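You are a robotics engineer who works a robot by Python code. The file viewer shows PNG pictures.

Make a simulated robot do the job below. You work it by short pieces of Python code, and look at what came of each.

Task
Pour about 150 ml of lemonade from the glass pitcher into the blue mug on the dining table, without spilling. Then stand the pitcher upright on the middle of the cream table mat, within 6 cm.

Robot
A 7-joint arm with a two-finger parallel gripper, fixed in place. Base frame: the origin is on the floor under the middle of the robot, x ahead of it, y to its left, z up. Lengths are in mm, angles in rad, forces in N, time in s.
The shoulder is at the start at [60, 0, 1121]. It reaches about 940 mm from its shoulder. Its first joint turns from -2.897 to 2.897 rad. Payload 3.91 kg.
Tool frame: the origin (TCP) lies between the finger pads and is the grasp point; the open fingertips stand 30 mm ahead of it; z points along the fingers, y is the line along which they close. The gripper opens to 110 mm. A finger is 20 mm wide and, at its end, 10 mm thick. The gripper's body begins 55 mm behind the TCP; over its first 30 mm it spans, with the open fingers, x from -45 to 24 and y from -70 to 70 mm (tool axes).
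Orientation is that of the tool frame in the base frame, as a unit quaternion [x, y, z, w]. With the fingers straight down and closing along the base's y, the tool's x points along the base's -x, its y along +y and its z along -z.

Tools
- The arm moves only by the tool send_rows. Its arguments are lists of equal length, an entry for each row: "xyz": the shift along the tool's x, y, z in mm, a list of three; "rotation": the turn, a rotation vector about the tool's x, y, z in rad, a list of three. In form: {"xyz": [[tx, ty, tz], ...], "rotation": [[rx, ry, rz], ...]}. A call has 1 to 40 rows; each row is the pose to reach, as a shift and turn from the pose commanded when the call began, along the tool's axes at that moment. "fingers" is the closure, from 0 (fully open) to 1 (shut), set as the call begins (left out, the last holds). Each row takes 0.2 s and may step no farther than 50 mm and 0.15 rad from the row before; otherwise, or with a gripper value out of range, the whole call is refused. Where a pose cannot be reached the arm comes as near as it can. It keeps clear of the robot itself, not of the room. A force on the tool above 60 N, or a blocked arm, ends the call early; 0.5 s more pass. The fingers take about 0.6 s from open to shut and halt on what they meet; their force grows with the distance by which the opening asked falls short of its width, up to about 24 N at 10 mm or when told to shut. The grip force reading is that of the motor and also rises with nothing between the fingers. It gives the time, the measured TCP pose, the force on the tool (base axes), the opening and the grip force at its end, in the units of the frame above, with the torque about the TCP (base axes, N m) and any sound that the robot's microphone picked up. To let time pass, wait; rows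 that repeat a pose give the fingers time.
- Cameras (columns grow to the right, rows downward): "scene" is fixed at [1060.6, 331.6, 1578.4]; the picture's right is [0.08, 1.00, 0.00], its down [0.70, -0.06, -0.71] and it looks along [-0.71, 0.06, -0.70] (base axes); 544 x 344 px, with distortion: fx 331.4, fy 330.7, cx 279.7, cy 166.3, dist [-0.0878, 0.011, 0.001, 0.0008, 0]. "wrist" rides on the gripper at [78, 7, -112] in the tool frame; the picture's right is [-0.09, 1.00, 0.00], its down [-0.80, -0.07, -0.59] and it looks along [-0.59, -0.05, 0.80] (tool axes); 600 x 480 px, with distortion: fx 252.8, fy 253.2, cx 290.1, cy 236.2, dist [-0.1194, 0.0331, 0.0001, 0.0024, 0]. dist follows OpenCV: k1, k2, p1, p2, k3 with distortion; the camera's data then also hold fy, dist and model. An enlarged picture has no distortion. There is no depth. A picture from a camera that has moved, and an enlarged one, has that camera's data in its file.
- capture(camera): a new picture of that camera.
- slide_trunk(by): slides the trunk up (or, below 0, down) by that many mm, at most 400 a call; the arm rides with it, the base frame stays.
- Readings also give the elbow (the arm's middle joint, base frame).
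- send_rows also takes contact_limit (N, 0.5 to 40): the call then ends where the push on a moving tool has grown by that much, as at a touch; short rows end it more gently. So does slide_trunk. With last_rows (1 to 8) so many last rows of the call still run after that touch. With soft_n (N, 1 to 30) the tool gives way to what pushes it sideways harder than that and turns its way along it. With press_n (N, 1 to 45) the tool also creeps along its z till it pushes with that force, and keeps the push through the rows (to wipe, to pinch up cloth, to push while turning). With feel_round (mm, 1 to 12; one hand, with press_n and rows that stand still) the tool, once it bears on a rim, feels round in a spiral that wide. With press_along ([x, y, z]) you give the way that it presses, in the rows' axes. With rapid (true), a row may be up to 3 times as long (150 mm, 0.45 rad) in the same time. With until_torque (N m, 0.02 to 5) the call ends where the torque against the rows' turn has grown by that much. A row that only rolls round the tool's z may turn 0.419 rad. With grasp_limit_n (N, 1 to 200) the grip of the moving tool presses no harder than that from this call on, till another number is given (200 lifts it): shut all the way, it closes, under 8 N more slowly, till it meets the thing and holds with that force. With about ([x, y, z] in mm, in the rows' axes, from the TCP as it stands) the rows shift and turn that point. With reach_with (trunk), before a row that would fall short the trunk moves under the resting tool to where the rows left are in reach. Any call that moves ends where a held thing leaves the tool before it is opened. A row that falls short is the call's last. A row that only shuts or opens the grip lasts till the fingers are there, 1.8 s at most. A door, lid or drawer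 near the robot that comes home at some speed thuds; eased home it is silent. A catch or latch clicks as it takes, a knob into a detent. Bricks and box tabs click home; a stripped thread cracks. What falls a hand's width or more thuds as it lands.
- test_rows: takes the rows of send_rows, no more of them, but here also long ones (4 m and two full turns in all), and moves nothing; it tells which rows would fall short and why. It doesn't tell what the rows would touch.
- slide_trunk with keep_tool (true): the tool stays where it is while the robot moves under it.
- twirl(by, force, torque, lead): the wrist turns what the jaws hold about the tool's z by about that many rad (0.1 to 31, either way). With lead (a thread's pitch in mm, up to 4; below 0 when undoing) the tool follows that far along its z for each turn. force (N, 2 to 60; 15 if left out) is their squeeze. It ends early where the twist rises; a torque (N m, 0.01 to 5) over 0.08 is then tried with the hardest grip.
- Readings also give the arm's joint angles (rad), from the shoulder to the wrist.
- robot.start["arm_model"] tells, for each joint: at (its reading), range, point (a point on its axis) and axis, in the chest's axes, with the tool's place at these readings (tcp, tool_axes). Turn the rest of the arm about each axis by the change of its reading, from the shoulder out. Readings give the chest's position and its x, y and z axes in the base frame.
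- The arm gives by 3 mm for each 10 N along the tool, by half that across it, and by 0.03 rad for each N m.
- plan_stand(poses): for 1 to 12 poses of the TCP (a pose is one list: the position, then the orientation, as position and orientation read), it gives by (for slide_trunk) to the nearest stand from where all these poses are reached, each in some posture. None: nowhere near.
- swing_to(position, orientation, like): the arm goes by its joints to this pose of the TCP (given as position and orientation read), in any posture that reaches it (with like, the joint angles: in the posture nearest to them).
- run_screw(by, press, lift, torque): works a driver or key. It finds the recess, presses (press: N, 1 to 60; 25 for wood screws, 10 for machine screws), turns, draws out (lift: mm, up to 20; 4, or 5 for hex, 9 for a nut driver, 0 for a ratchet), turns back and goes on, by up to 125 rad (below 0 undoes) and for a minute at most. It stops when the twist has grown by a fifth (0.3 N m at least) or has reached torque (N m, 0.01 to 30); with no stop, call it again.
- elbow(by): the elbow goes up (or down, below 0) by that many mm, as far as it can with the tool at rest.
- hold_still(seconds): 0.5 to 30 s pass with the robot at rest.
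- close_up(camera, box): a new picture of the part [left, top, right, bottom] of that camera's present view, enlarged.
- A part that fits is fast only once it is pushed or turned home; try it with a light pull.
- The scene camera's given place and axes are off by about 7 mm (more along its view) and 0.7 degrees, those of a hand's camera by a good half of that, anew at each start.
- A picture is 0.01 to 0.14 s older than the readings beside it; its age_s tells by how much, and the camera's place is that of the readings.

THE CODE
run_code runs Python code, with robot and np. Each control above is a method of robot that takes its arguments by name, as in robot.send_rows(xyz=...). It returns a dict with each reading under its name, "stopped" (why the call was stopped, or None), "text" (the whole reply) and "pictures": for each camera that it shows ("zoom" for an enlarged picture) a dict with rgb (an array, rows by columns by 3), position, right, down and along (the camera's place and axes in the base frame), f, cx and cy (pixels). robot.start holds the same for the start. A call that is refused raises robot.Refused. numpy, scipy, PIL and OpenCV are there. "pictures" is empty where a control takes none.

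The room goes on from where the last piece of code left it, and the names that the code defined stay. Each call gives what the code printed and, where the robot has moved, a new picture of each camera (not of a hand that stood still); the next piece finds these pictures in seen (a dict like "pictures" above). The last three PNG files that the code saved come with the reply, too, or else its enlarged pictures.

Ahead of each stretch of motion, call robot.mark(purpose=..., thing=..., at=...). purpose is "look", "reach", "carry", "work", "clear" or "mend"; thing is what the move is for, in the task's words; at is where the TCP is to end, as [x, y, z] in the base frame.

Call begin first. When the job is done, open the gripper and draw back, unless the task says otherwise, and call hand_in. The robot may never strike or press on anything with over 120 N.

Request:
begin()

```text
The code runs in /workdir/runs/start0.
t: 0.0
position: [92.5, 485.4, 1171.5]
orientation: [0.0, 1.0, 0.0, 0.0]
wrist_force: [0.9, -0.5, 1.1]
torque: [0.0, -0.01, -0.03]
grip_width: 110.1
grip_force: 0.1
joint angles: [-1.573, 0.304, -0.087, 1.667, 0.028, 1.171, 1.48]
elbow: [64.6, 149.4, 1474.4]
trunk travel left (down, up): [-566.0, 44.0]
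chest position: [-1.3, 0.2, 1125.9]
chest axes: [[1.0, -0.0002, 0.0], [0.0002, 1.0, -0.0002], [0.0, 0.0002, 1.0]]
at 0 s; pictures: scene, wrist
```

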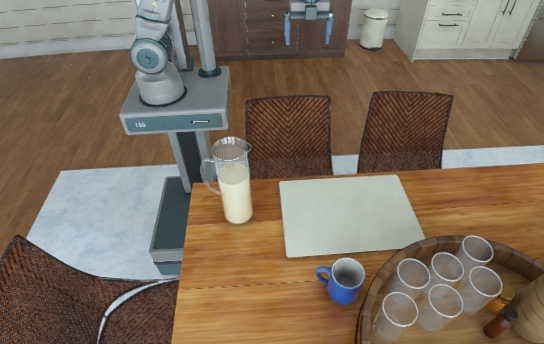

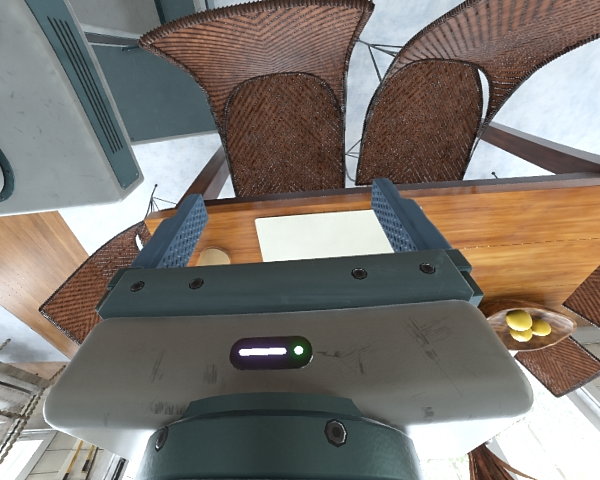

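```python
import numpy as np, cv2, json
from PIL import Image
print(robot.start.keys())
print(robot.start["arm_model"])
for k,v in robot.start["pictures"].items():
    print(k,{a:(b if a!='rgb' else b.shape) for a,b in v.items()})
z1=robot.close_up(camera="scene",box=[180,125,280,235])
z2=robot.close_up(camera="scene",box=[300,240,385,315])
print(z1["text"]); print({a:(b if a!='rgb' else b.shape) for a,b in z1["pictures"]["zoom"].items()})
```

```text
dict_keys(['stopped', 'text', 't', 'position', 'orientation', 'wrist_force', 'torque', 'grip_width', 'grip_force', 'joint angles', 'elbow', 'trunk travel left (down, up)', 'chest position', 'chest axes', 'pictures', 'arm_model'])
{'at': [-1.57289, 0.30351, -0.08657, 1.66766, 0.0281, 1.17164, 1.47969], 'range': [[-2.86234, 2.86234], [-1.46608, 2.05949], [-2.56563, 2.56563], [0.03491, 2.56563], [-2.86234, 2.86234], [-2.00713, 2.00713], [-3.00197, 3.00197]], 'point': [[60.0, -0.2, -164.9], [60.0, -0.3, -4.9], [59.9, 33.8, 103.9], [63.0, 149.2, 346.5], [72.7, 266.6, 337.8], [92.7, 485.0, 245.4], [92.7, 485.1, 175.4]], 'axis': [[0.0, 0.0002, -1.0], [-1.0, -0.0022, 0.0], [-0.0006, 0.2986, 0.9544], [-0.9964, 0.0803, -0.0258], [0.084, 0.9177, -0.3883], [-0.9958, 0.0912, 0.0001], [-0.0001, 0.0003, -1.0]], 'slides': [False, False, False, False, False, False, False], 'tcp': [92.6, 485.1, 40.4], 'tool_axes': [[-1.0, 0.0002, 0.0001], [0.0002, 1.0, 0.0003], [-0.0001, 0.0003, -1.0]]}
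scene {'position': array([1060.6,  331.6, 1578.4]), 'right': array([0.0824, 0.9966, 0.    ]), 'down': array([ 0.7009, -0.0579, -0.7109]), 'along': array([-0.7085,  0.0586, -0.7033]), 'f': 331.4, 'cx': 279.7, 'cy': 166.3, 'fy': 330.7, 'dist': array([-0.0878,  0.011 ,  0.001 ,  0.0008,  0.    ]), 'model': 'radial', 'age_s': 0.106, 'rgb': (344, 544, 3)}
wrist {'position': array([  14.7,  493. , 1282.8]), 'right': array([ 0.0887,  0.9961, -0.0017]), 'down': array([ 0.8007, -0.0703,  0.595 ]), 'along': array([ 0.5924, -0.0541, -0.8037]), 'f': 252.8, 'cx': 290.1, 'cy': 236.2, 'fy': 253.2, 'dist': array([-1.194e-01,  3.310e-02,  1.000e-04,  2.400e-03,  0.000e+00]), 'model': 'radial', 'age_s': 0.04, 'rgb': (480, 600, 3)}
3.10 times; it has an f, cx and cy of its own
{'position': array([1060.6,  331.6, 1578.4]), 'right': array([0.0824, 0.9966, 0.    ]), 'down': array([ 0.7009, -0.0579, -0.7109]), 'along': array([-0.7085,  0.0586, -0.7033]), 'f': 1026.8, 'cx': 427.9, 'cy': 129.6, 'age_s': 0.106, 'rgb': (346, 544, 3)}
at 0 s; pictures: 002_zoom.png, 003_zoom.png
```

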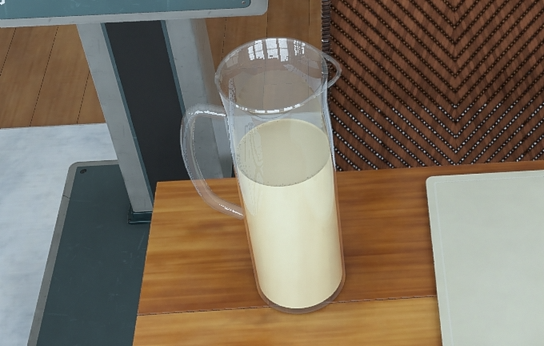

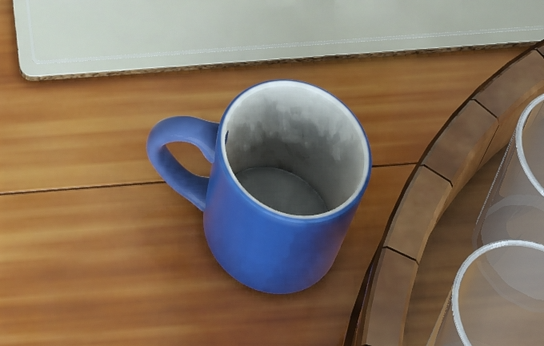

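```python
def zoom(cam,box,name=None,scale=2):
    r=robot.close_up(camera=cam,box=box); p=r["pictures"]["zoom"]
    if name:
        im=Image.fromarray(p['rgb']); im=im.resize((im.width*scale,im.height*scale),Image.LANCZOS); im.save(name)
    return p
def ray(p,u,v):
    fx=p['f']; fy=p.get('fy',fx)
    if 'dist' in p and p['dist'] is not None:
        K=np.array([[fx,0,p['cx']],[0,fy,p['cy']],[0,0,1.]])
        x,y=cv2.undistortPointsIter(np.array([[[u,v]]],float),K,np.array(p['dist'],float),None,None,(3,100,1e-9))[0,0]
    else:
        x=(u-p['cx'])/fx; y=(v-p['cy'])/fy
    d=np.array(p['right'])*x+np.array(p['down'])*y+np.array(p['along'])
    return np.array(p['position'],float),d/np.linalg.norm(d)
def proj(p,X):
    X=np.atleast_2d(X)-np.array(p['position'])
    c=np.stack([X@p['right'],X@p['down'],X@p['along']],1)
    fx=p['f']; fy=p.get('fy',fx)
    K=np.array([[fx,0,p['cx']],[0,fy,p['cy']],[0,0,1.]])
    d=np.array(p['dist'],float) if 'dist' in p else np.zeros(5)
    return cv2.projectPoints(c,np.zeros(3),np.zeros(3),K,d)[0][:,0]
def atz(p,u,v,z):
    o,d=ray(p,u,v); return o+d*(z-o[2])/d[2]
def tri(*rs):
    A=np.zeros((3,3));b=np.zeros(3)
    for o,d in rs:
        M=np.eye(3)-np.outer(d,d);A+=M;b+=M@o
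    X=np.linalg.solve(A,b)
    return X,[np.linalg.norm(np.cross(X-o,d)) for o,d in rs]
zm=zoom("scene",[268,160,438,268],"a.png")
zw=zoom("wrist",[190,180,400,280],"b.png")
zp=zoom("scene",[190,130,270,230],"c.png")
print(zm['rgb'].shape,zw['rgb'].shape)
```

```text
(346, 544, 3) (479, 600, 3)
at 0 s; pictures: a.png, b.png, c.png
```

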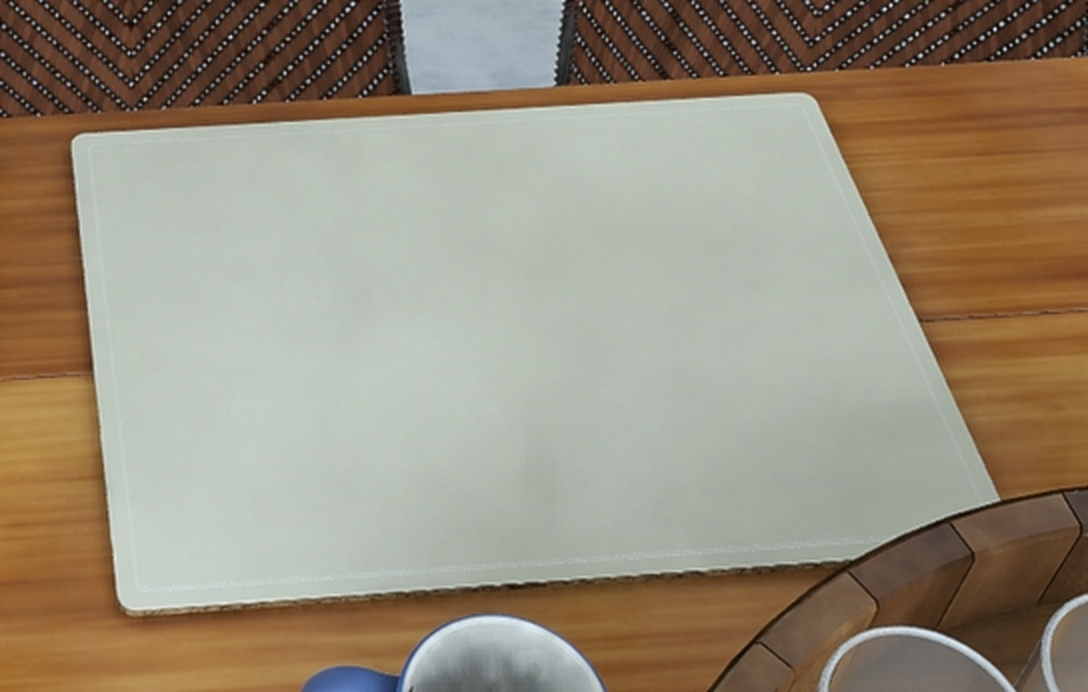

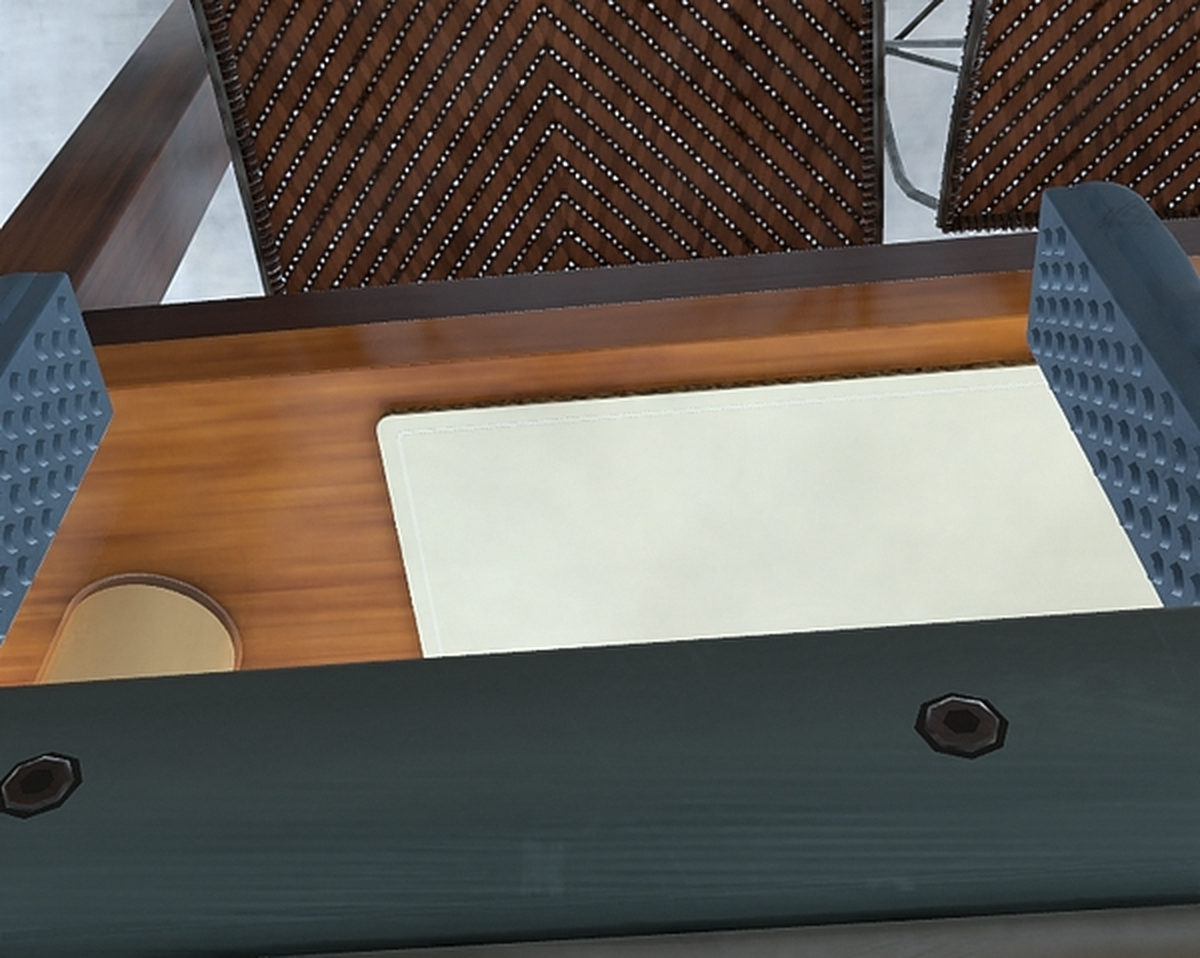

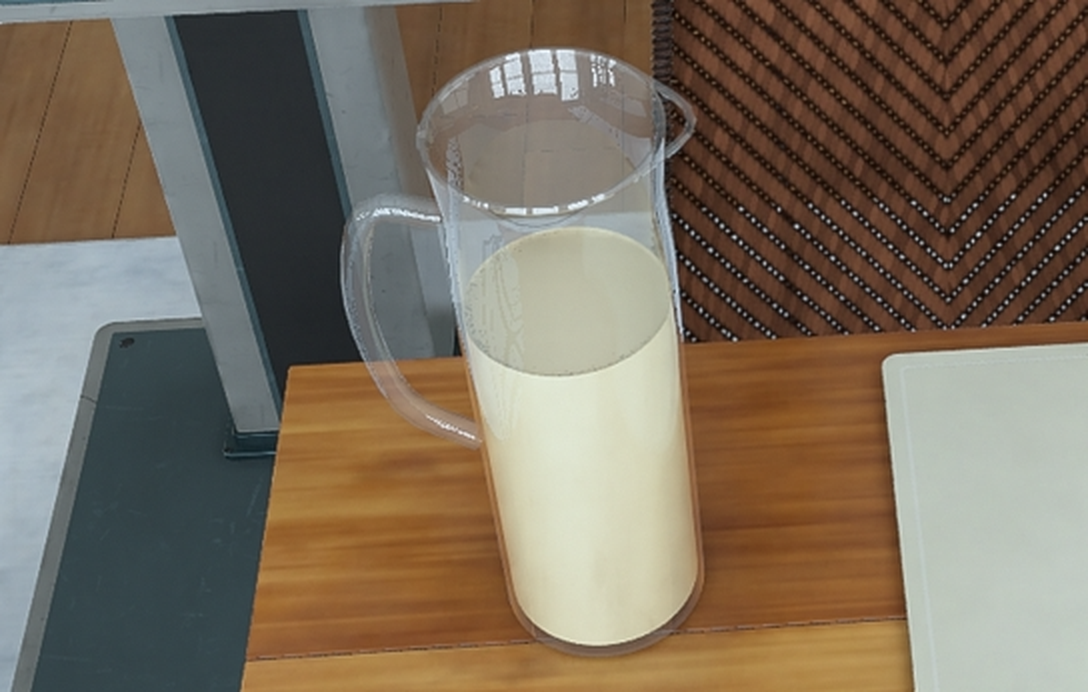

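```python
def s2(u,v,s=2): return ((u+0.5)/s-0.5,(v+0.5)/s-0.5)
print(tri(ray(zm,*s2(70,135)),ray(zw,*s2(374,416))))
print(tri(ray(zm,*s2(89,146)),ray(zw,*s2(398,433))))
for z in (750,760,770):
    print(z,[atz(zm,*s2(*q),z).round(0) for q in [(70,135),(812,92),(118,611),(998,498),(850,561)]])
    print('  pitcher base', [atz(zp,*s2(*q),z).round(0) for q in [(506,590),(705,570),(608,657)]])
zf=zoom("scene",[270,0,350,55],"a.png")
zmug=zoom("scene",[305,252,375,310],"b.png")
zp2=zoom("scene",[192,132,262,190],"c.png")
S=robot.start['pictures']['scene']
print(proj(zf,[[92.5,485.4-60,1141.5],[92.5,485.4+60,1141.5]])*2)
```

```text
(array([326.11801012, 384.68526715, 781.11965478]), [np.float64(4.694276680080833), np.float64(4.694276680080721)])
(array([335.21296939, 393.69177572, 781.60454542]), [np.float64(4.918165297586956), np.float64(4.9181652975868735)])
750 [array([299., 391., 750.]), array([300., 806., 750.]), array([589., 390., 750.]), array([564., 805., 750.]), array([591., 724., 750.])]
  pitcher base [array([429., 211., 750.]), array([425., 301., 750.]), array([469., 257., 750.])]
760 [array([308., 391., 760.]), array([310., 801., 760.]), array([594., 389., 760.]), array([570., 799., 760.]), array([597., 720., 760.])]
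  pitcher base [array([436., 213., 760.]), array([432., 301., 760.]), array([476., 258., 760.])]
770 [array([317., 390., 770.]), array([319., 795., 770.]), array([600., 388., 770.]), array([576., 793., 770.]), array([602., 715., 770.])]
  pitcher base [array([444., 214., 770.]), array([440., 302., 770.]), array([483., 259., 770.])]
[[230.82131497 560.43109576]
 [694.92553271 543.65712181]]
at 0 s; pictures: a.png, b.png, c.png
```

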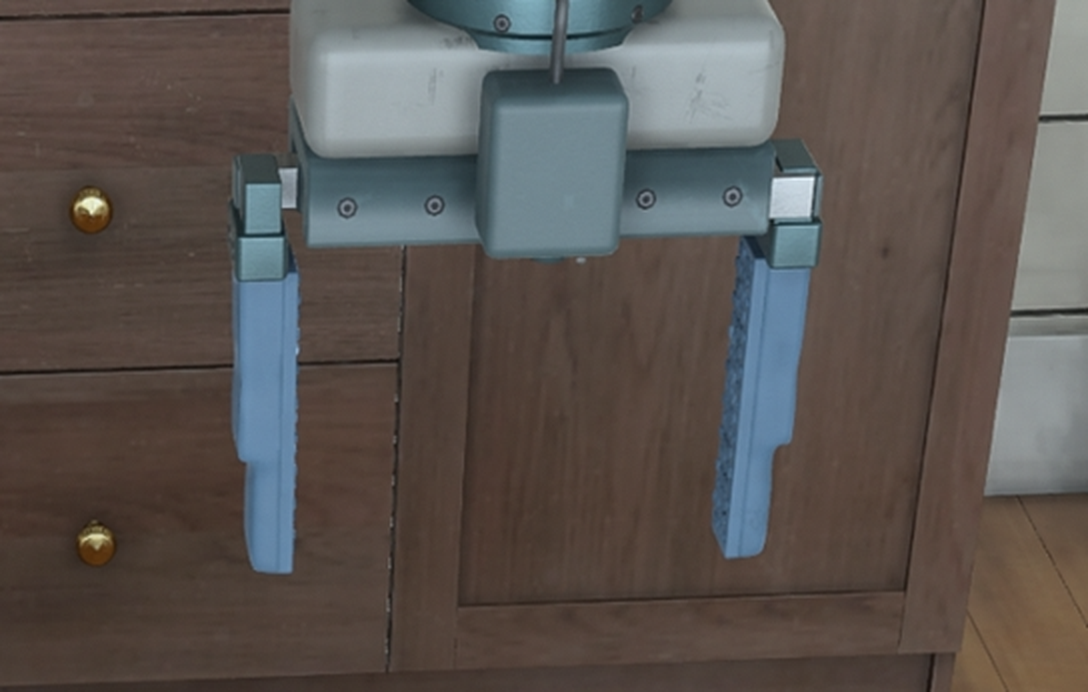

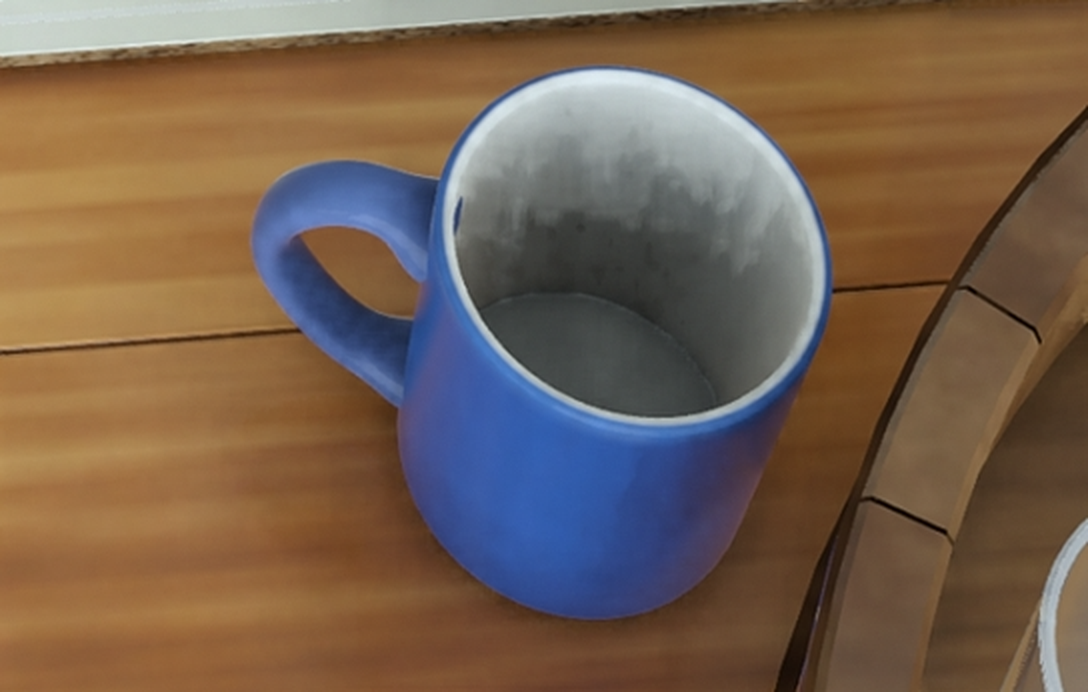

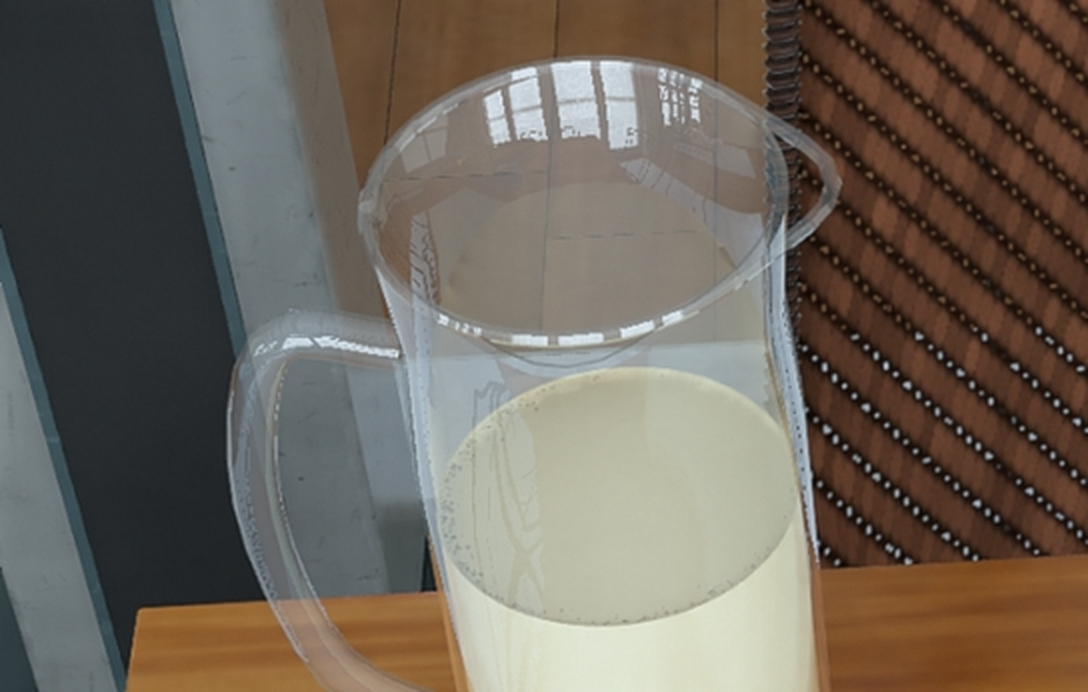

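```python
from scipy.optimize import least_squares
from scipy.spatial.transform import Rotation as Rot
def fitcirc(p,pts,z,s=2):
    P=np.array([atz(p,*s2(*q,s),z)[:2] for q in pts])
    r=least_squares(lambda a:np.linalg.norm(P-a[:2],axis=1)-a[2],[*P.mean(0),40])
    return r.x.round(1),np.abs(r.fun).max().round(2)
ZT=776
print('pit base',fitcirc(zp,[(507,595),(520,625),(560,650),(608,657),(660,644),(692,615),(705,575)],ZT+3))
rim=[(360,215),(385,150),(450,92),(520,64),(590,56),(660,63),(720,85),(385,280),(450,330),(540,349),(620,342),(690,317)]
liq=[(440,505),(470,440),(540,388),(640,367),(720,383),(780,430),(799,480),(775,550),(700,607),(600,626),(520,610),(460,565)]
for z in (980,1000,1010,1020): print('rim',z,fitcirc(zp2,rim,z), atz(zp2,*s2(842,182),z).round(1))
for z in (910,920,930,940): print('liq',z,fitcirc(zp2,liq,z))
print('mug base',fitcirc(zmug,[(400,450),(420,515),(470,575),(540,611),(600,619),(660,607),(715,568)],ZT+4))
mrim=[(432,220),(455,145),(520,87),(600,66),(700,88),(780,150),(825,235),(831,290),(805,365),(740,420),(660,436),(570,410),(490,350),(445,280)]
for z in (860,870,880,890): print('mrim',z,fitcirc(zmug,mrim,z))
# handle in plane x=445
def atx(p,u,v,x):
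    o,d=ray(p,u,v); return o+d*(x-o[0])/d[0]
for q in [(440,222),(400,220),(375,222),(367,250),(366,290),(378,330),(400,375),(430,402),(478,422)]:
    print('hin',atx(zp,*s2(*q),447).round(0))
for q in [(440,200),(385,194),(352,210),(341,260),(346,320),(368,375),(400,415),(440,437),(480,449)]:
    print('hout',atx(zp,*s2(*q),447).round(0))
zr=zoom("scene",[100,0,345,155],"a.png")
zw2=zoom("wrist",[0,0,400,320],"b.png")
zh=zoom("scene",[192,150,262,208],"c.png")
```

```text
pit base (array([446.6, 259.2,  43.6]), np.float64(0.94))
rim 980 (array([377. , 251.5,  50.2]), np.float64(1.01)) [377. 312. 980.]
rim 1000 (array([399.9, 254.2,  48.6]), np.float64(0.98)) [ 399.9  312.7 1000. ]
rim 1010 (array([411.3, 255.5,  47.7]), np.float64(0.96)) [ 411.3  313.  1010. ]
rim 1020 (array([422.7, 256.9,  46.9]), np.float64(0.94)) [ 422.7  313.3 1020. ]
liq 910 (array([404.6, 254.7,  42.5]), np.float64(0.52))
liq 920 (array([414.4, 255.9,  41.9]), np.float64(0.51))
liq 930 (array([424.2, 257. ,  41.2]), np.float64(0.5))
liq 940 (array([434. , 258.2,  40.6]), np.float64(0.49))
mug base (array([710.3, 519.2,  37.8]), np.float64(0.26))
mrim 860 (array([704.4, 522.1,  40. ]), np.float64(0.81))
mrim 870 (array([709.3, 519.5,  39.5]), np.float64(0.8))
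mrim 880 (array([714.3, 516.8,  38.9]), np.float64(0.79))
mrim 890 (array([719.3, 514.2,  38.4]), np.float64(0.78))
hin [447. 217. 998.]
hin [ 447.  202. 1000.]
hin [ 447.  193. 1000.]
hin [447. 188. 986.]
hin [447. 184. 965.]
hin [447. 185. 943.]
hin [447. 190. 917.]
hin [447. 199. 900.]
hin [447. 216. 886.]
hout [ 447.  218. 1009.]
hout [ 447.  199. 1014.]
hout [ 447.  186. 1007.]
hout [447. 178. 982.]
hout [447. 174. 949.]
hout [447. 178. 918.]
hout [447. 186. 893.]
hout [447. 200. 878.]
hout [447. 215. 869.]
at 0 s; pictures: a.png, b.png, c.png
```

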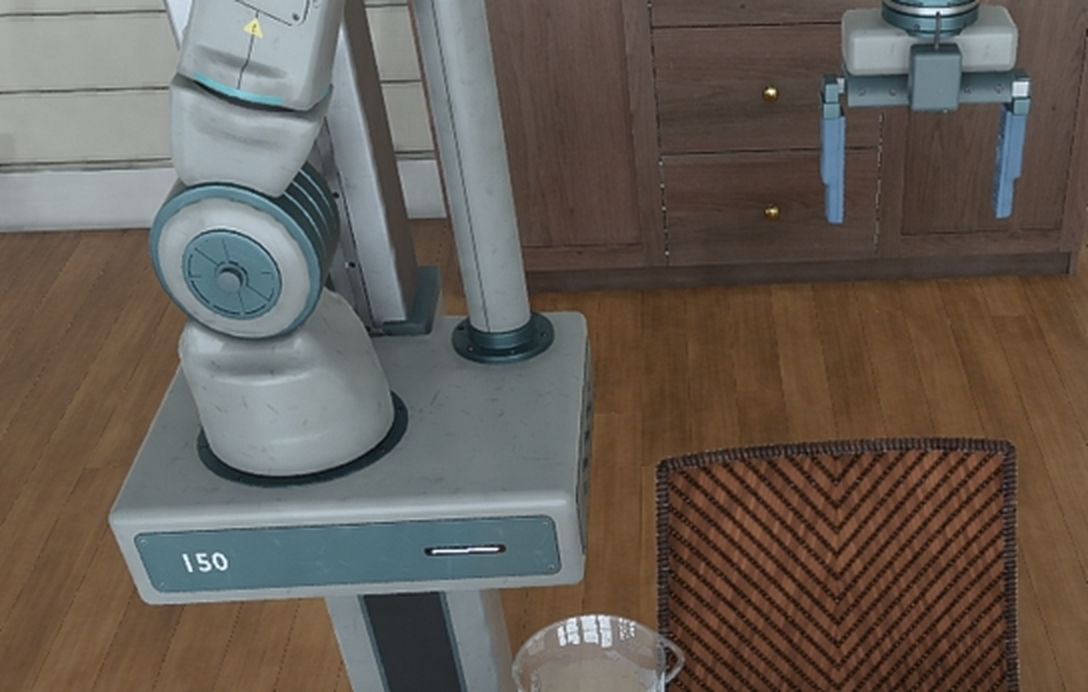

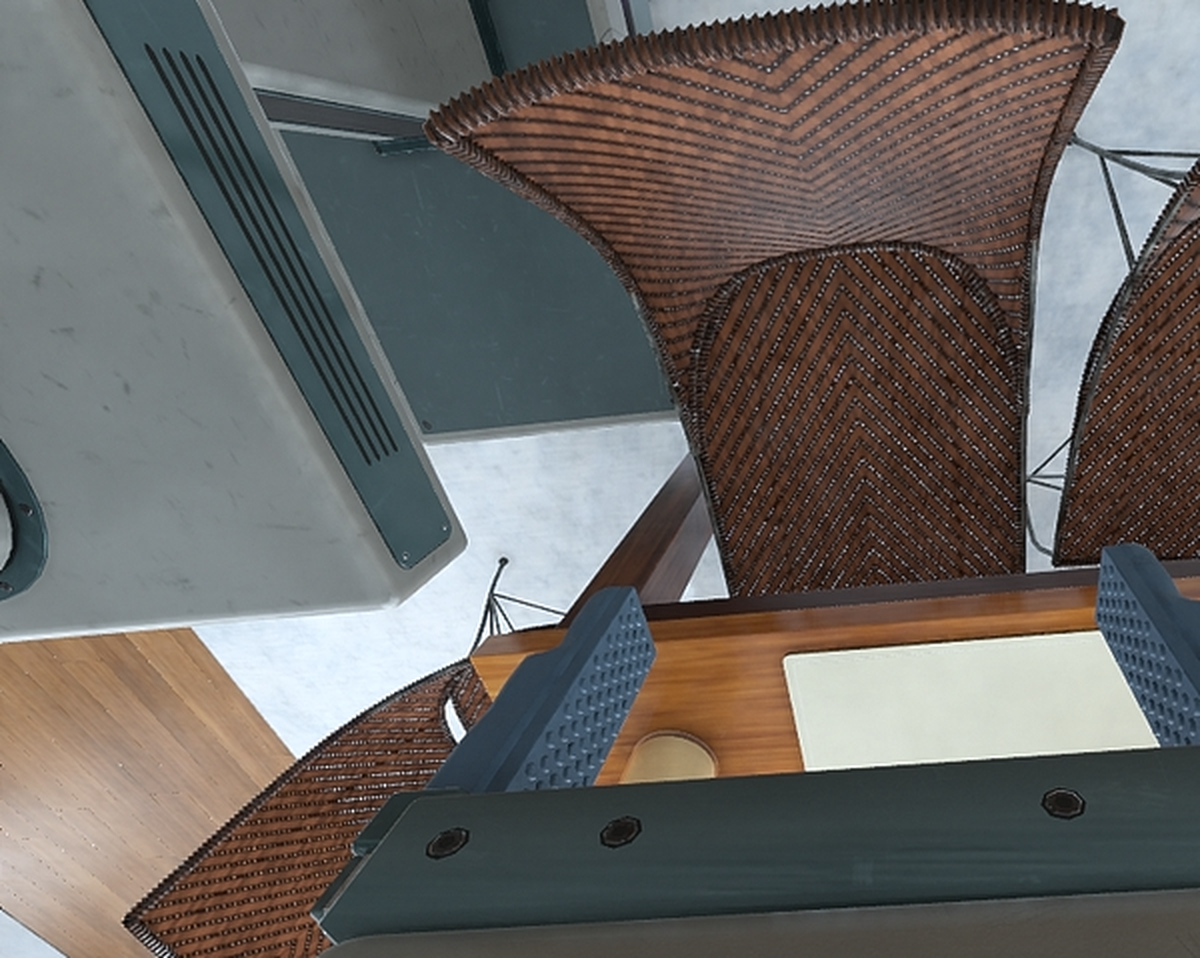

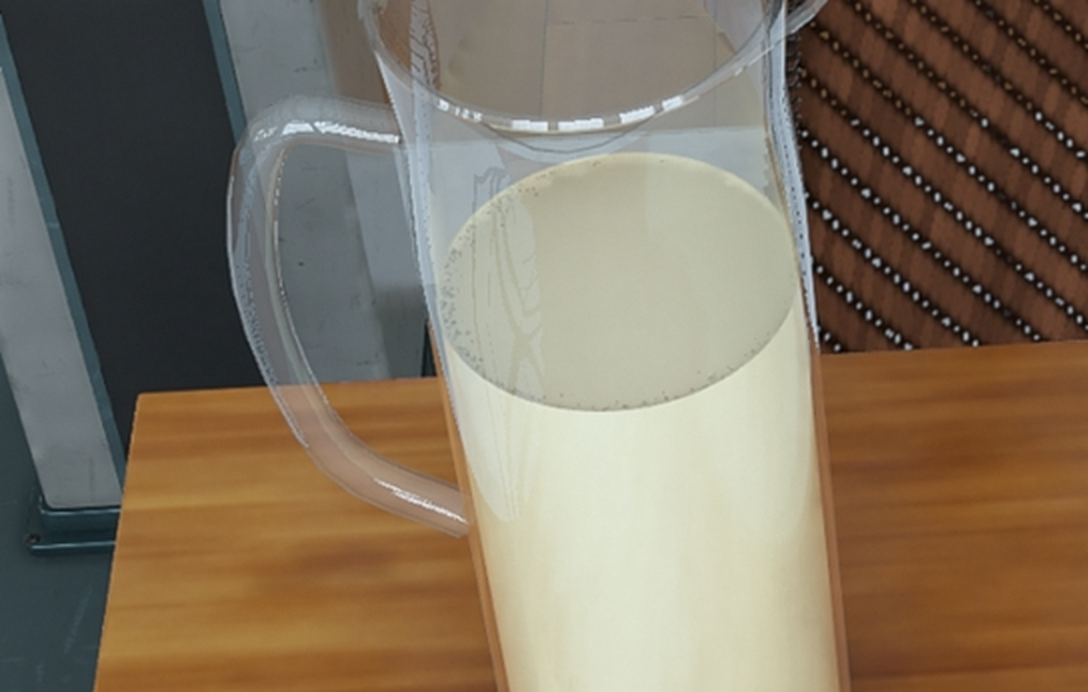

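```python
print('platform top front-left',tri(ray(zr,*s2(578,497)),ray(zw2,*s2(392,603))))
print('chair TL',tri(ray(zr,*s2(660,462)),ray(zw2,*s2(428,125))))
print('chair TR',tri(ray(zr,*s2(1012,443)),ray(zw2,*s2(1118,15))))
print('table corner',tri(ray(zp,*s2(288,367)),ray(zw2,*s2(487,696))), atz(zp,*s2(288,367),776))
AM=robot.start['arm_model']
q0=np.array(AM['at']);QR=np.array(AM['range']);PT=np.array(AM['point']);AX=np.array(AM['axis']);AX/=np.linalg.norm(AX,axis=1)[:,None]
T0=np.array(AM['tcp']);R0=np.array(AM['tool_axes']).T
CH=np.array(robot.start['chest position'])
def fk(q,ch=None,full=False):
    ch=CH if ch is None else ch
    R=np.eye(3);t=np.zeros(3);pts=[]
    for i in range(7):
        pts.append(R@PT[i]+t+ch)
        Ri=Rot.from_rotvec(AX[i]*(q[i]-q0[i])).as_matrix()
        t=R@(PT[i]-Ri@PT[i])+t;R=R@Ri
    if full: return R@T0+t+ch,R@R0,np.array(pts)
    return R@T0+t+ch,R@R0
def ik(p,R,qs,ch=None,w=0.02):
    def f(q):
        a,B=fk(q,ch); return np.r_[(a-p)/100,Rot.from_matrix(B@R.T).as_rotvec()*3,w*(q-qs)]
    r=least_squares(f,np.clip(qs,QR[:,0]+1e-3,QR[:,1]-1e-3),bounds=(QR[:,0],QR[:,1]))
    return r.x,np.linalg.norm(r.fun[:6])
def Rg(pitch,yaw=0,up=True,tilt=0):
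    ph=np.radians(pitch)
    z=np.array([np.cos(ph),0,-np.sin(ph)]); x=np.array([np.sin(ph),0,np.cos(ph)])*(1 if up else -1)
    R=np.stack([x,np.cross(z,x),z],1)
    return Rot.from_euler('z',yaw,degrees=True).as_matrix()@Rot.from_euler('x',-tilt,degrees=True).as_matrix()@R
rng=np.random.default_rng(0)
np.set_printoptions(suppress=True,precision=3,linewidth=160)
for up in (True,False):
    print('up',up)
    sols=[]
    for k in range(25):
        qs=rng.uniform(QR[:,0],QR[:,1])*0.8
        q,e=ik(np.array([440,250,850.]),Rg(20,0,up),qs,w=0.005)
        if e<0.003: sols.append(q)
    for q in sorted(sols,key=lambda q:q[0]):
        print(q.round(2),fk(q,full=True)[2][3].round(0),np.minimum(q-QR[:,0],QR[:,1]-q).min().round(2))
```

```text
platform top front-left (array([161.34955303, 229.42502481, 965.2655614 ]), [np.float64(6.194678231442744), np.float64(6.194678231442751)])
chair TL (array([-32.35044805, 287.95879561, 864.41319251]), [np.float64(4.408482730347386), np.float64(4.4084827303474245)])
chair TR (array([-42.80462007, 613.26316325, 856.43461693]), [np.float64(7.521254756306284), np.float64(7.521254756306368)])
table corner (array([332.40646141, 115.15396528, 801.38932745]), [np.float64(2.1506960214111026), np.float64(2.1506960214112447)]) [307.03055811 105.92171771 776.        ]
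up True
[-2.13  1.96 -1.11  2.29  2.86  0.39  2.38] [-97. 310. 962.] 0.0
[-1.84  1.51 -0.86  2.29  0.72 -0.54 -2.08] [ -15.  375. 1119.] 0.28
[-1.4   1.17 -0.45  2.29  0.93 -0.99 -2.65] [ 137.  355. 1237.] 0.28
[-1.39  1.17 -0.44  2.29 -2.21  0.99  0.48] [ 140.  354. 1239.] 0.28
[-1.1   1.08 -0.17  2.29  0.91 -1.23 -2.86] [ 225.  312. 1266.] 0.14
[-1.04  1.08 -0.11  2.29 -2.24  1.27  0.25] [ 242.  301. 1268.] 0.28
[-0.86  1.07  0.06  2.29  0.86 -1.4  -3.  ] [ 285.  269. 1269.] 0.0
[-0.67  1.1   0.24  2.29 -2.34  1.54  0.02] [ 331.  228. 1261.] 0.28
[-0.44  1.18  0.46  2.29 -2.43  1.7  -0.16] [ 381.  170. 1236.] 0.28
[-0.39  1.2   0.51  2.29 -2.46  1.74 -0.21] [ 391.  155. 1227.] 0.27
[-0.15  1.37  0.74  2.29 -2.64  1.91 -0.47] [ 429.   80. 1169.] 0.1
[ 0.01  1.53  0.88  2.29  0.32 -2.01  2.44] [ 440.   25. 1111.] 0.0
[ 0.01  1.53  0.88  2.29  0.32 -2.01  2.44] [ 440.   25. 1111.] 0.0
[ 0.01  1.53  0.88  2.29  0.32 -2.01  2.44] [ 440.   25. 1111.] 0.0
[ 0.01  1.53  0.88  2.29 -2.82  2.01 -0.71] [ 440.   25. 1111.] 0.0
[ 1.34 -1.47  2.31  2.29  0.77 -0.59 -2.17] [  -0.  377. 1135.] 0.0
[ 1.39 -1.41  2.36  2.29 -2.32  0.64  0.88] [  18.  378. 1154.] 0.05
[ 2.82 -1.24 -2.57  2.29  0.64 -1.79  2.87] [ 403.  136. 1214.] 0.0
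up False
[-2.19  2.06 -1.15  2.29 -0.49 -0.43  2.66] [-102.  288.  929.] 0.0
[-2.13  1.95 -1.11  2.29 -0.27 -0.39  2.37] [-97. 311. 963.] 0.1
[-1.99  1.71 -1.    2.29  0.36 -0.4   1.58] [ -64.  354. 1047.] 0.28
[-1.93  1.62 -0.94  2.29 -2.59  0.45 -1.82] [ -44.  365. 1080.] 0.27
[-1.78  1.44 -0.81  2.29  0.79 -0.61  0.94] [   7.  378. 1143.] 0.28
[-1.6   1.29 -0.64  2.29  0.9  -0.8   0.67] [  71.  374. 1199.] 0.28
[-0.46  1.16  0.44  2.29 -2.42  1.68  3.  ] [ 376.  177. 1240.] 0.0
[-0.46  1.16  0.44  2.29 -2.42  1.68  3.  ] [ 376.  177. 1240.] 0.0
[-0.45  1.17  0.45  2.29 -2.43  1.69  2.99] [ 379.  173. 1238.] 0.01
[-0.43  1.18  0.47  2.29  0.7  -1.71 -0.17] [ 383.  167. 1234.] 0.28
[-0.24  1.29  0.65  2.29  0.58 -1.84 -0.35] [ 416.  111. 1196.] 0.16
[-0.14  1.38  0.75  2.29 -2.65  1.92  2.66] [ 430.   77. 1167.] 0.09
[-0.08  1.43  0.8   2.29  0.44 -1.95 -0.55] [ 435.   59. 1149.] 0.06
[ 0.01  1.53  0.88  2.29  0.32 -2.01 -0.71] [ 440.   25. 1111.] 0.0
[ 1.34 -1.47  2.31  2.29 -2.37  0.59 -2.16] [  -0.  377. 1135.] 0.0
[ 1.34 -1.47  2.31  2.29  0.77 -0.59  0.98] [  -0.  377. 1135.] 0.0
[ 1.34 -1.47  2.31  2.29  0.77 -0.59  0.98] [  -0.  377. 1135.] 0.0
[ 2.82 -1.24 -2.57  2.29  0.64 -1.79 -0.27] [ 403.  136. 1214.] 0.0
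at 0 s; pictures: none, as the robot has not moved
```

```python
ch=CH+[0,0,-130]
PA=np.array([445,250.])
def pre(d,yaw,z): 
    a=np.radians(yaw); return np.array([PA[0]-d*np.cos(a),PA[1]-d*np.sin(a),z])
p1=pre(125,-20,895);R1=Rg(20,-20)
q1,e=ik(p1,R1,np.array([-1.3,0.8,0,2.3,-2.0,1.4,0.3]),ch);print(p1,q1,e)
for s in np.linspace(0,1,11):
    q=q0+(q1-q0)*s;p,R,pts=fk(q,ch,True)
    tips=[p+R@[0,y,30] for y in(-65,65)]
    print(round(s,1),p.round(0),'wrist',pts[5].round(0),'elb',pts[3].round(0),[round(np.linalg.norm(t[:2]-PA)) for t in tips])
q=q1
for name,p,R in [('mid',pre(60,-10,860),Rg(20,-10)),('grasp',pre(8,0,850),Rg(20,0)),('lift',np.array([500,270,900.]),Rg(20,0)),('t30',np.array([700,320,885.]),Rg(20,0,tilt=30)),('t60',np.array([705,305,875.]),Rg(20,0,tilt=60)),('t70',np.array([705,305,880.]),Rg(20,0,tilt=70)),('back',np.array([600,400,900.]),Rg(20,10)),('place',np.array([460,580,855.]),Rg(20,20)),('ret',np.array([370,545,880.]),Rg(20,20))]:
    q,e=ik(p,R,q,ch);pts=fk(q,ch,True)[2];print(name,q.round(2),round(e,4),pts[3].round(0),pts[5].round(0))
```

```text
[327.538 292.753 895.   ] [-1.205  0.573  0.143  2.294 -1.398  1.337 -0.278] 0.00021329586948463838
0.0 [  91.  485. 1036.] wrist [  91.  485. 1241.] elb [  62.  149. 1342.] [393, 464]
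0.1 [ 124.  460. 1005.] wrist [ 100.  484. 1207.] elb [  67.  159. 1338.] [336, 427]
0.2 [156. 434. 980.] wrist [ 109.  479. 1174.] elb [  72.  168. 1334.] [284, 387]
0.3 [186. 408. 960.] wrist [ 117.  472. 1142.] elb [  79.  176. 1329.] [237, 345]
0.4 [214. 383. 944.] wrist [ 124.  462. 1111.] elb [  85.  185. 1324.] [197, 303]
0.5 [240. 360. 933.] wrist [ 131.  449. 1082.] elb [  93.  192. 1319.] [165, 261]
0.6 [263. 341. 924.] wrist [ 136.  435. 1054.] elb [ 101.  200. 1314.] [142, 223]
0.7 [284. 324. 916.] wrist [ 141.  418. 1029.] elb [ 110.  206. 1308.] [127, 190]
0.8 [302. 310. 910.] wrist [ 144.  400. 1005.] elb [ 119.  213. 1302.] [120, 161]
0.9 [316. 300. 903.] wrist [146. 380. 984.] elb [ 129.  218. 1296.] [117, 137]
1.0 [328. 293. 895.] wrist [146. 359. 965.] elb [ 139.  224. 1290.] [117, 117]
mid [-1.08  0.63  0.06  2.42 -1.81  1.23 -0.1 ] 0.0001 [ 177.  226. 1275.] [196. 294. 930.]
grasp [-0.95  0.66 -0.02  2.45 -2.2   1.19 -0.02] 0.0001 [ 212.  213. 1269.] [244. 250. 920.]
lift [-0.89  0.55 -0.07  2.3  -2.21  1.01 -0.22] 0.0001 [ 207.  178. 1295.] [307. 270. 970.]
t30 [-0.77  0.92 -0.16  1.55 -1.92  0.81 -1.16] 0.0005 [ 295.  222. 1193.] [507. 355. 946.]
t60 [-0.83  1.01 -0.24  1.49 -1.84  0.95 -1.63] 0.0002 [ 295.  247. 1161.] [512. 366. 910.]
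t70 [-0.86  1.04 -0.27  1.47 -1.82  0.99 -1.79] 0.0 [ 292.  255. 1153.] [512. 371. 904.]
back [-0.66  0.76  0.2   1.82 -2.27  0.88 -0.56] 0.0005 [ 282.  182. 1241.] [410. 367. 970.]
place [-0.96  0.95  0.3   1.6  -2.12  1.02 -0.69] 0.0001 [ 239.  277. 1182.] [279. 514. 925.]
ret [-1.03  0.81  0.35  1.86 -2.04  1.16 -0.6 ] 0.0001 [ 200.  264. 1228.] [189. 479. 950.]
at 0 s; pictures: none, as the robot has not moved
```

```python
W0=robot.start['pictures']['wrist']
def pose(r): return np.array(r['position'],float),Rot.from_quat(r['orientation']).as_matrix()
pose0=pose(robot.start)
robot.mark(purpose="reach",thing="glass pitcher",at=[437,250,850])
r=robot.slide_trunk(by=-130);print(r['text'])
if r['stopped'] is None:
    r=robot.swing_to(position=p1.tolist(),orientation=Rot.from_matrix(R1).as_quat().tolist(),like=q1.tolist());print(r['text'])
last=r;pose1=pose(r)
```

```text
t: 2.2
position: [93.2, 485.6, 1041.5]
orientation: [0.0, 1.0, 0.0, 0.0]
wrist_force: [0.2, 0.0, -0.4]
torque: [0.01, 0.01, 0.01]
grip_width: 110.1
grip_force: 0.1
joint angles: [-1.569, 0.302, -0.082, 1.669, 0.026, 1.173, 1.482]
elbow: [61.2, 149.2, 1340.4]
trunk travel left (down, up): [-436.0, 174.0]
chest position: [0.0, -1.4, 997.2]
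chest axes: [[1.0, 0.0, 0.0], [0.0, 1.0, -0.0003], [0.0, 0.0003, 1.0]]
t: 5.1
position: [326.6, 293.4, 896.5]
orientation: [0.805, -0.143, 0.567, 0.099]
wrist_force: [0.1, -0.6, -0.2]
torque: [0.0, 0.02, -0.03]
grip_width: 110.1
grip_force: 0.1
joint angles: [-1.203, 0.585, 0.15, 2.295, -1.401, 1.344, -0.26]
elbow: [140.9, 229.4, 1286.5]
trunk travel left (down, up): [-436.0, 174.0]
chest position: [0.4, 1.4, 995.1]
chest axes: [[1.0, 0.0, 0.0], [0.0, 1.0, -0.0003], [0.0, 0.0003, 1.0]]
at 5 s; pictures: scene, wrist
```

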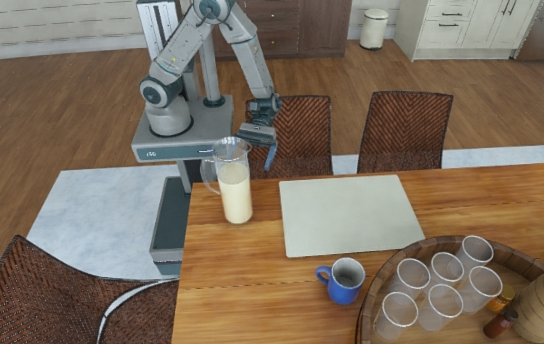

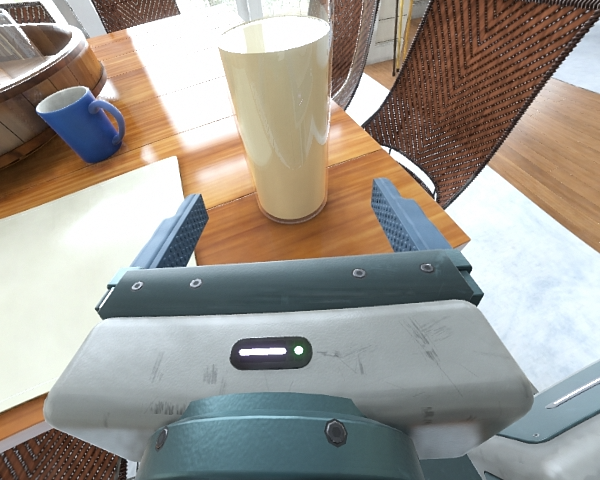

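```python
W1=seen['wrist'];print({a:(b if a!='rgb' else b.shape) for a,b in W1.items()})
w1a=zoom("wrist",[200,0,400,160],"a.png")
w1b=zoom("wrist",[160,110,350,262],"b.png")
w1c=zoom("wrist",[20,70,150,174],"c.png")
```

```text
{'position': array([ 251.4,  312.8, 1007.9]), 'right': array([-0.368, -0.926, -0.085]), 'down': array([-0.756,  0.351, -0.552]), 'along': array([ 0.541, -0.139, -0.829]), 'f': 252.8, 'cx': 290.1, 'cy': 236.2, 'fy': 253.2, 'dist': array([-0.119,  0.033,  0.   ,  0.002,  0.   ]), 'model': 'radial', 'age_s': 0.045, 'rgb': (480, 600, 3)}
at 5 s; pictures: a.png, b.png, c.png
```

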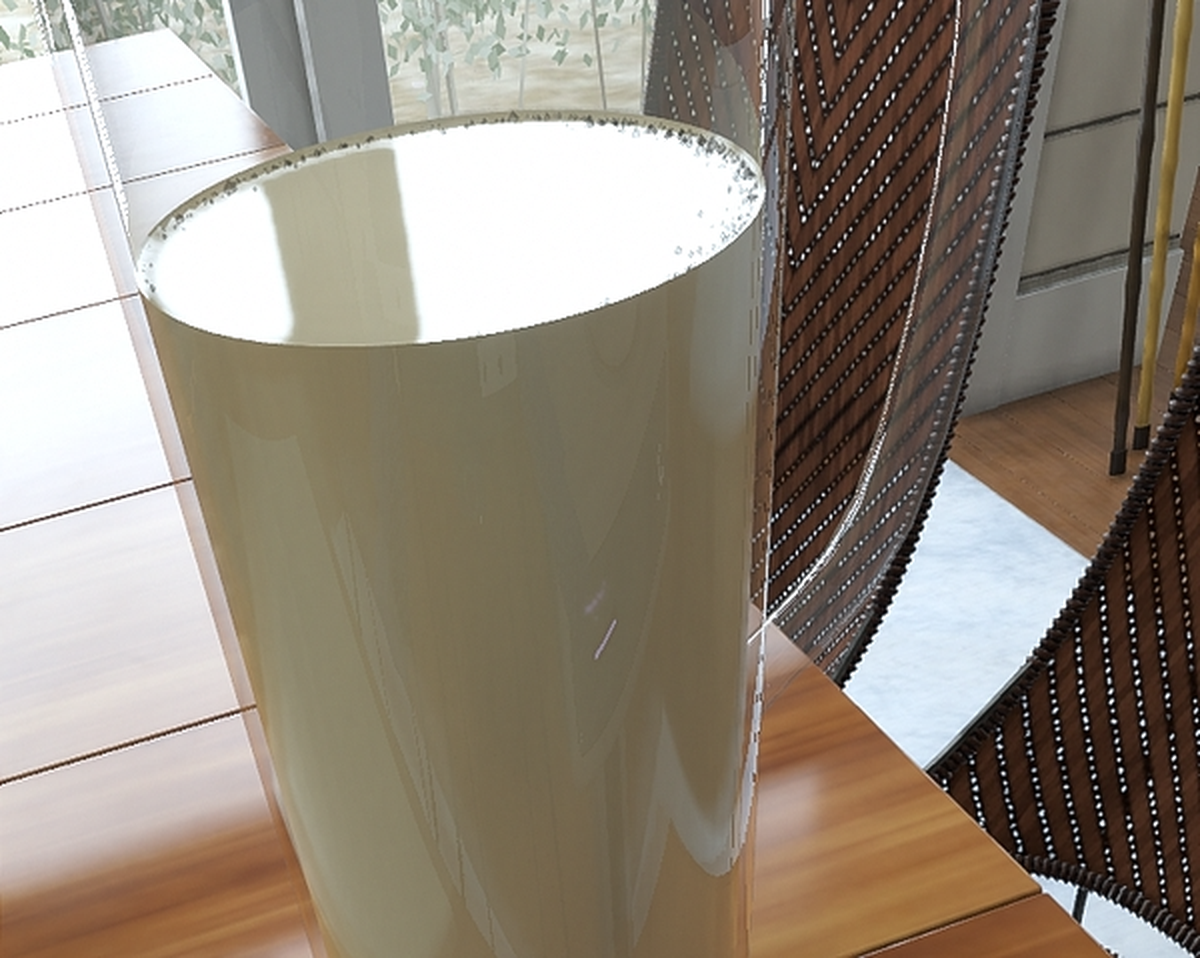

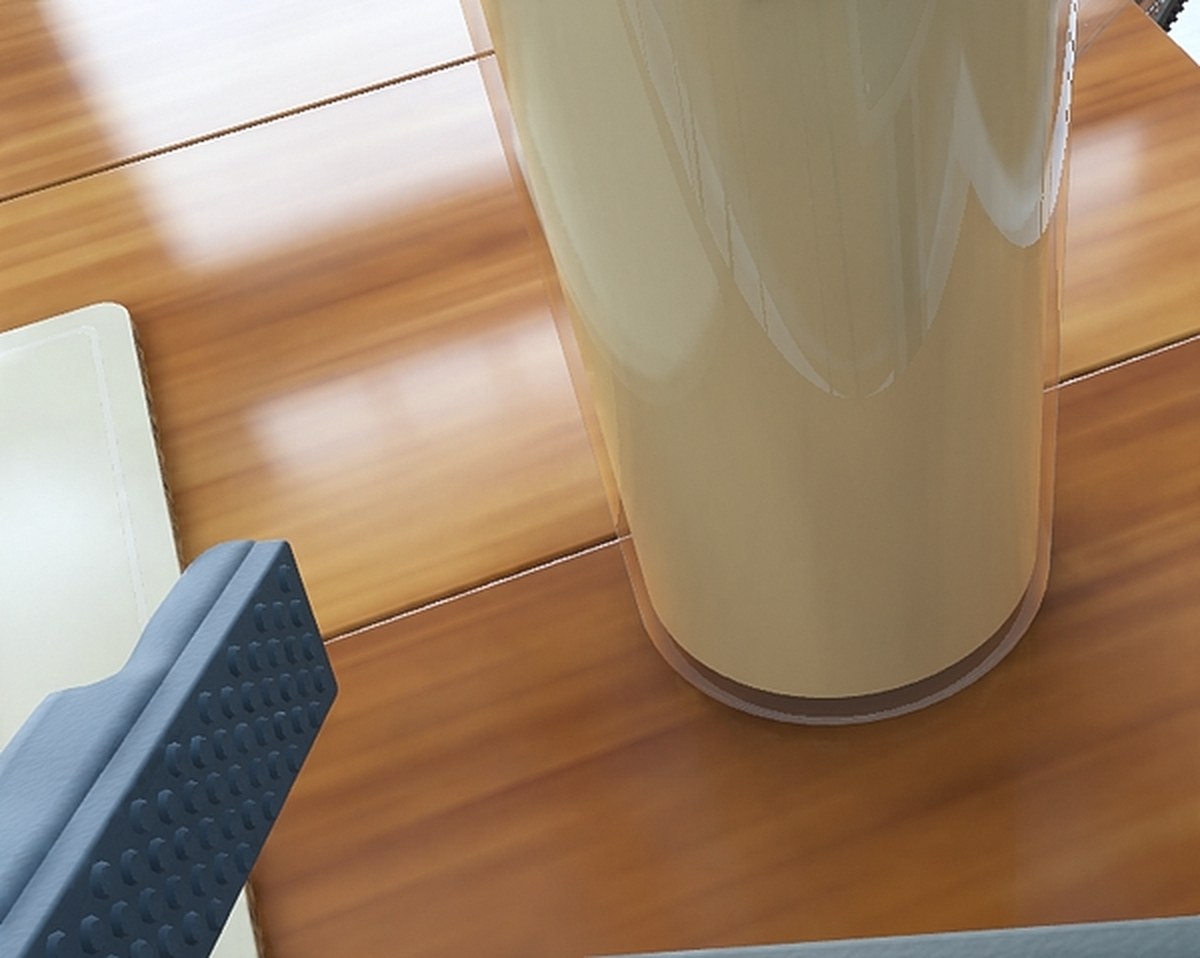

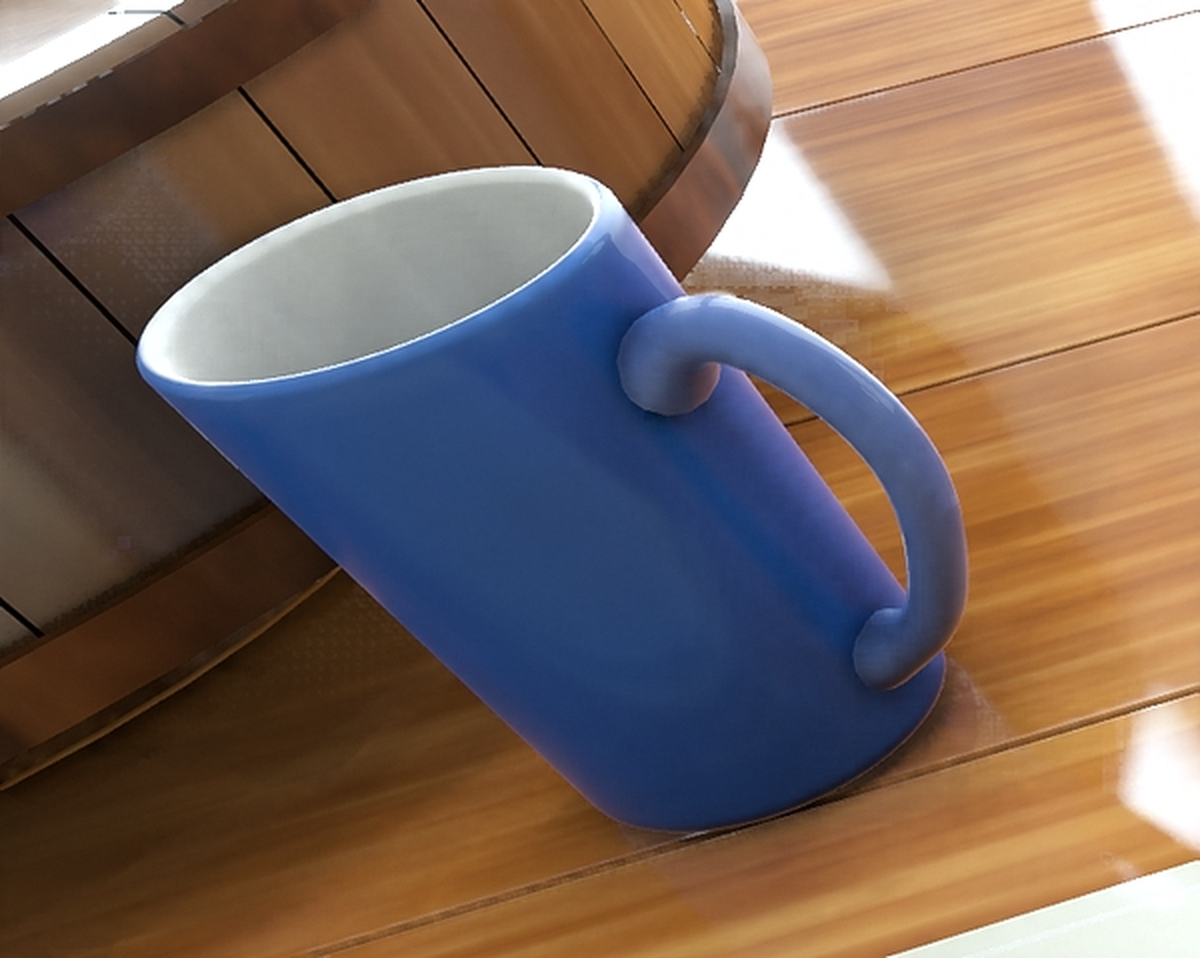

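```python
w1d=zoom("wrist",[345,135,495,255],"d.png")
s1a=zoom("scene",[205,115,300,175],"e.png")
w1e=zoom("wrist",[0,330,150,470],"f.png")
```

```text
at 5 s; pictures: d.png, e.png, f.png
```

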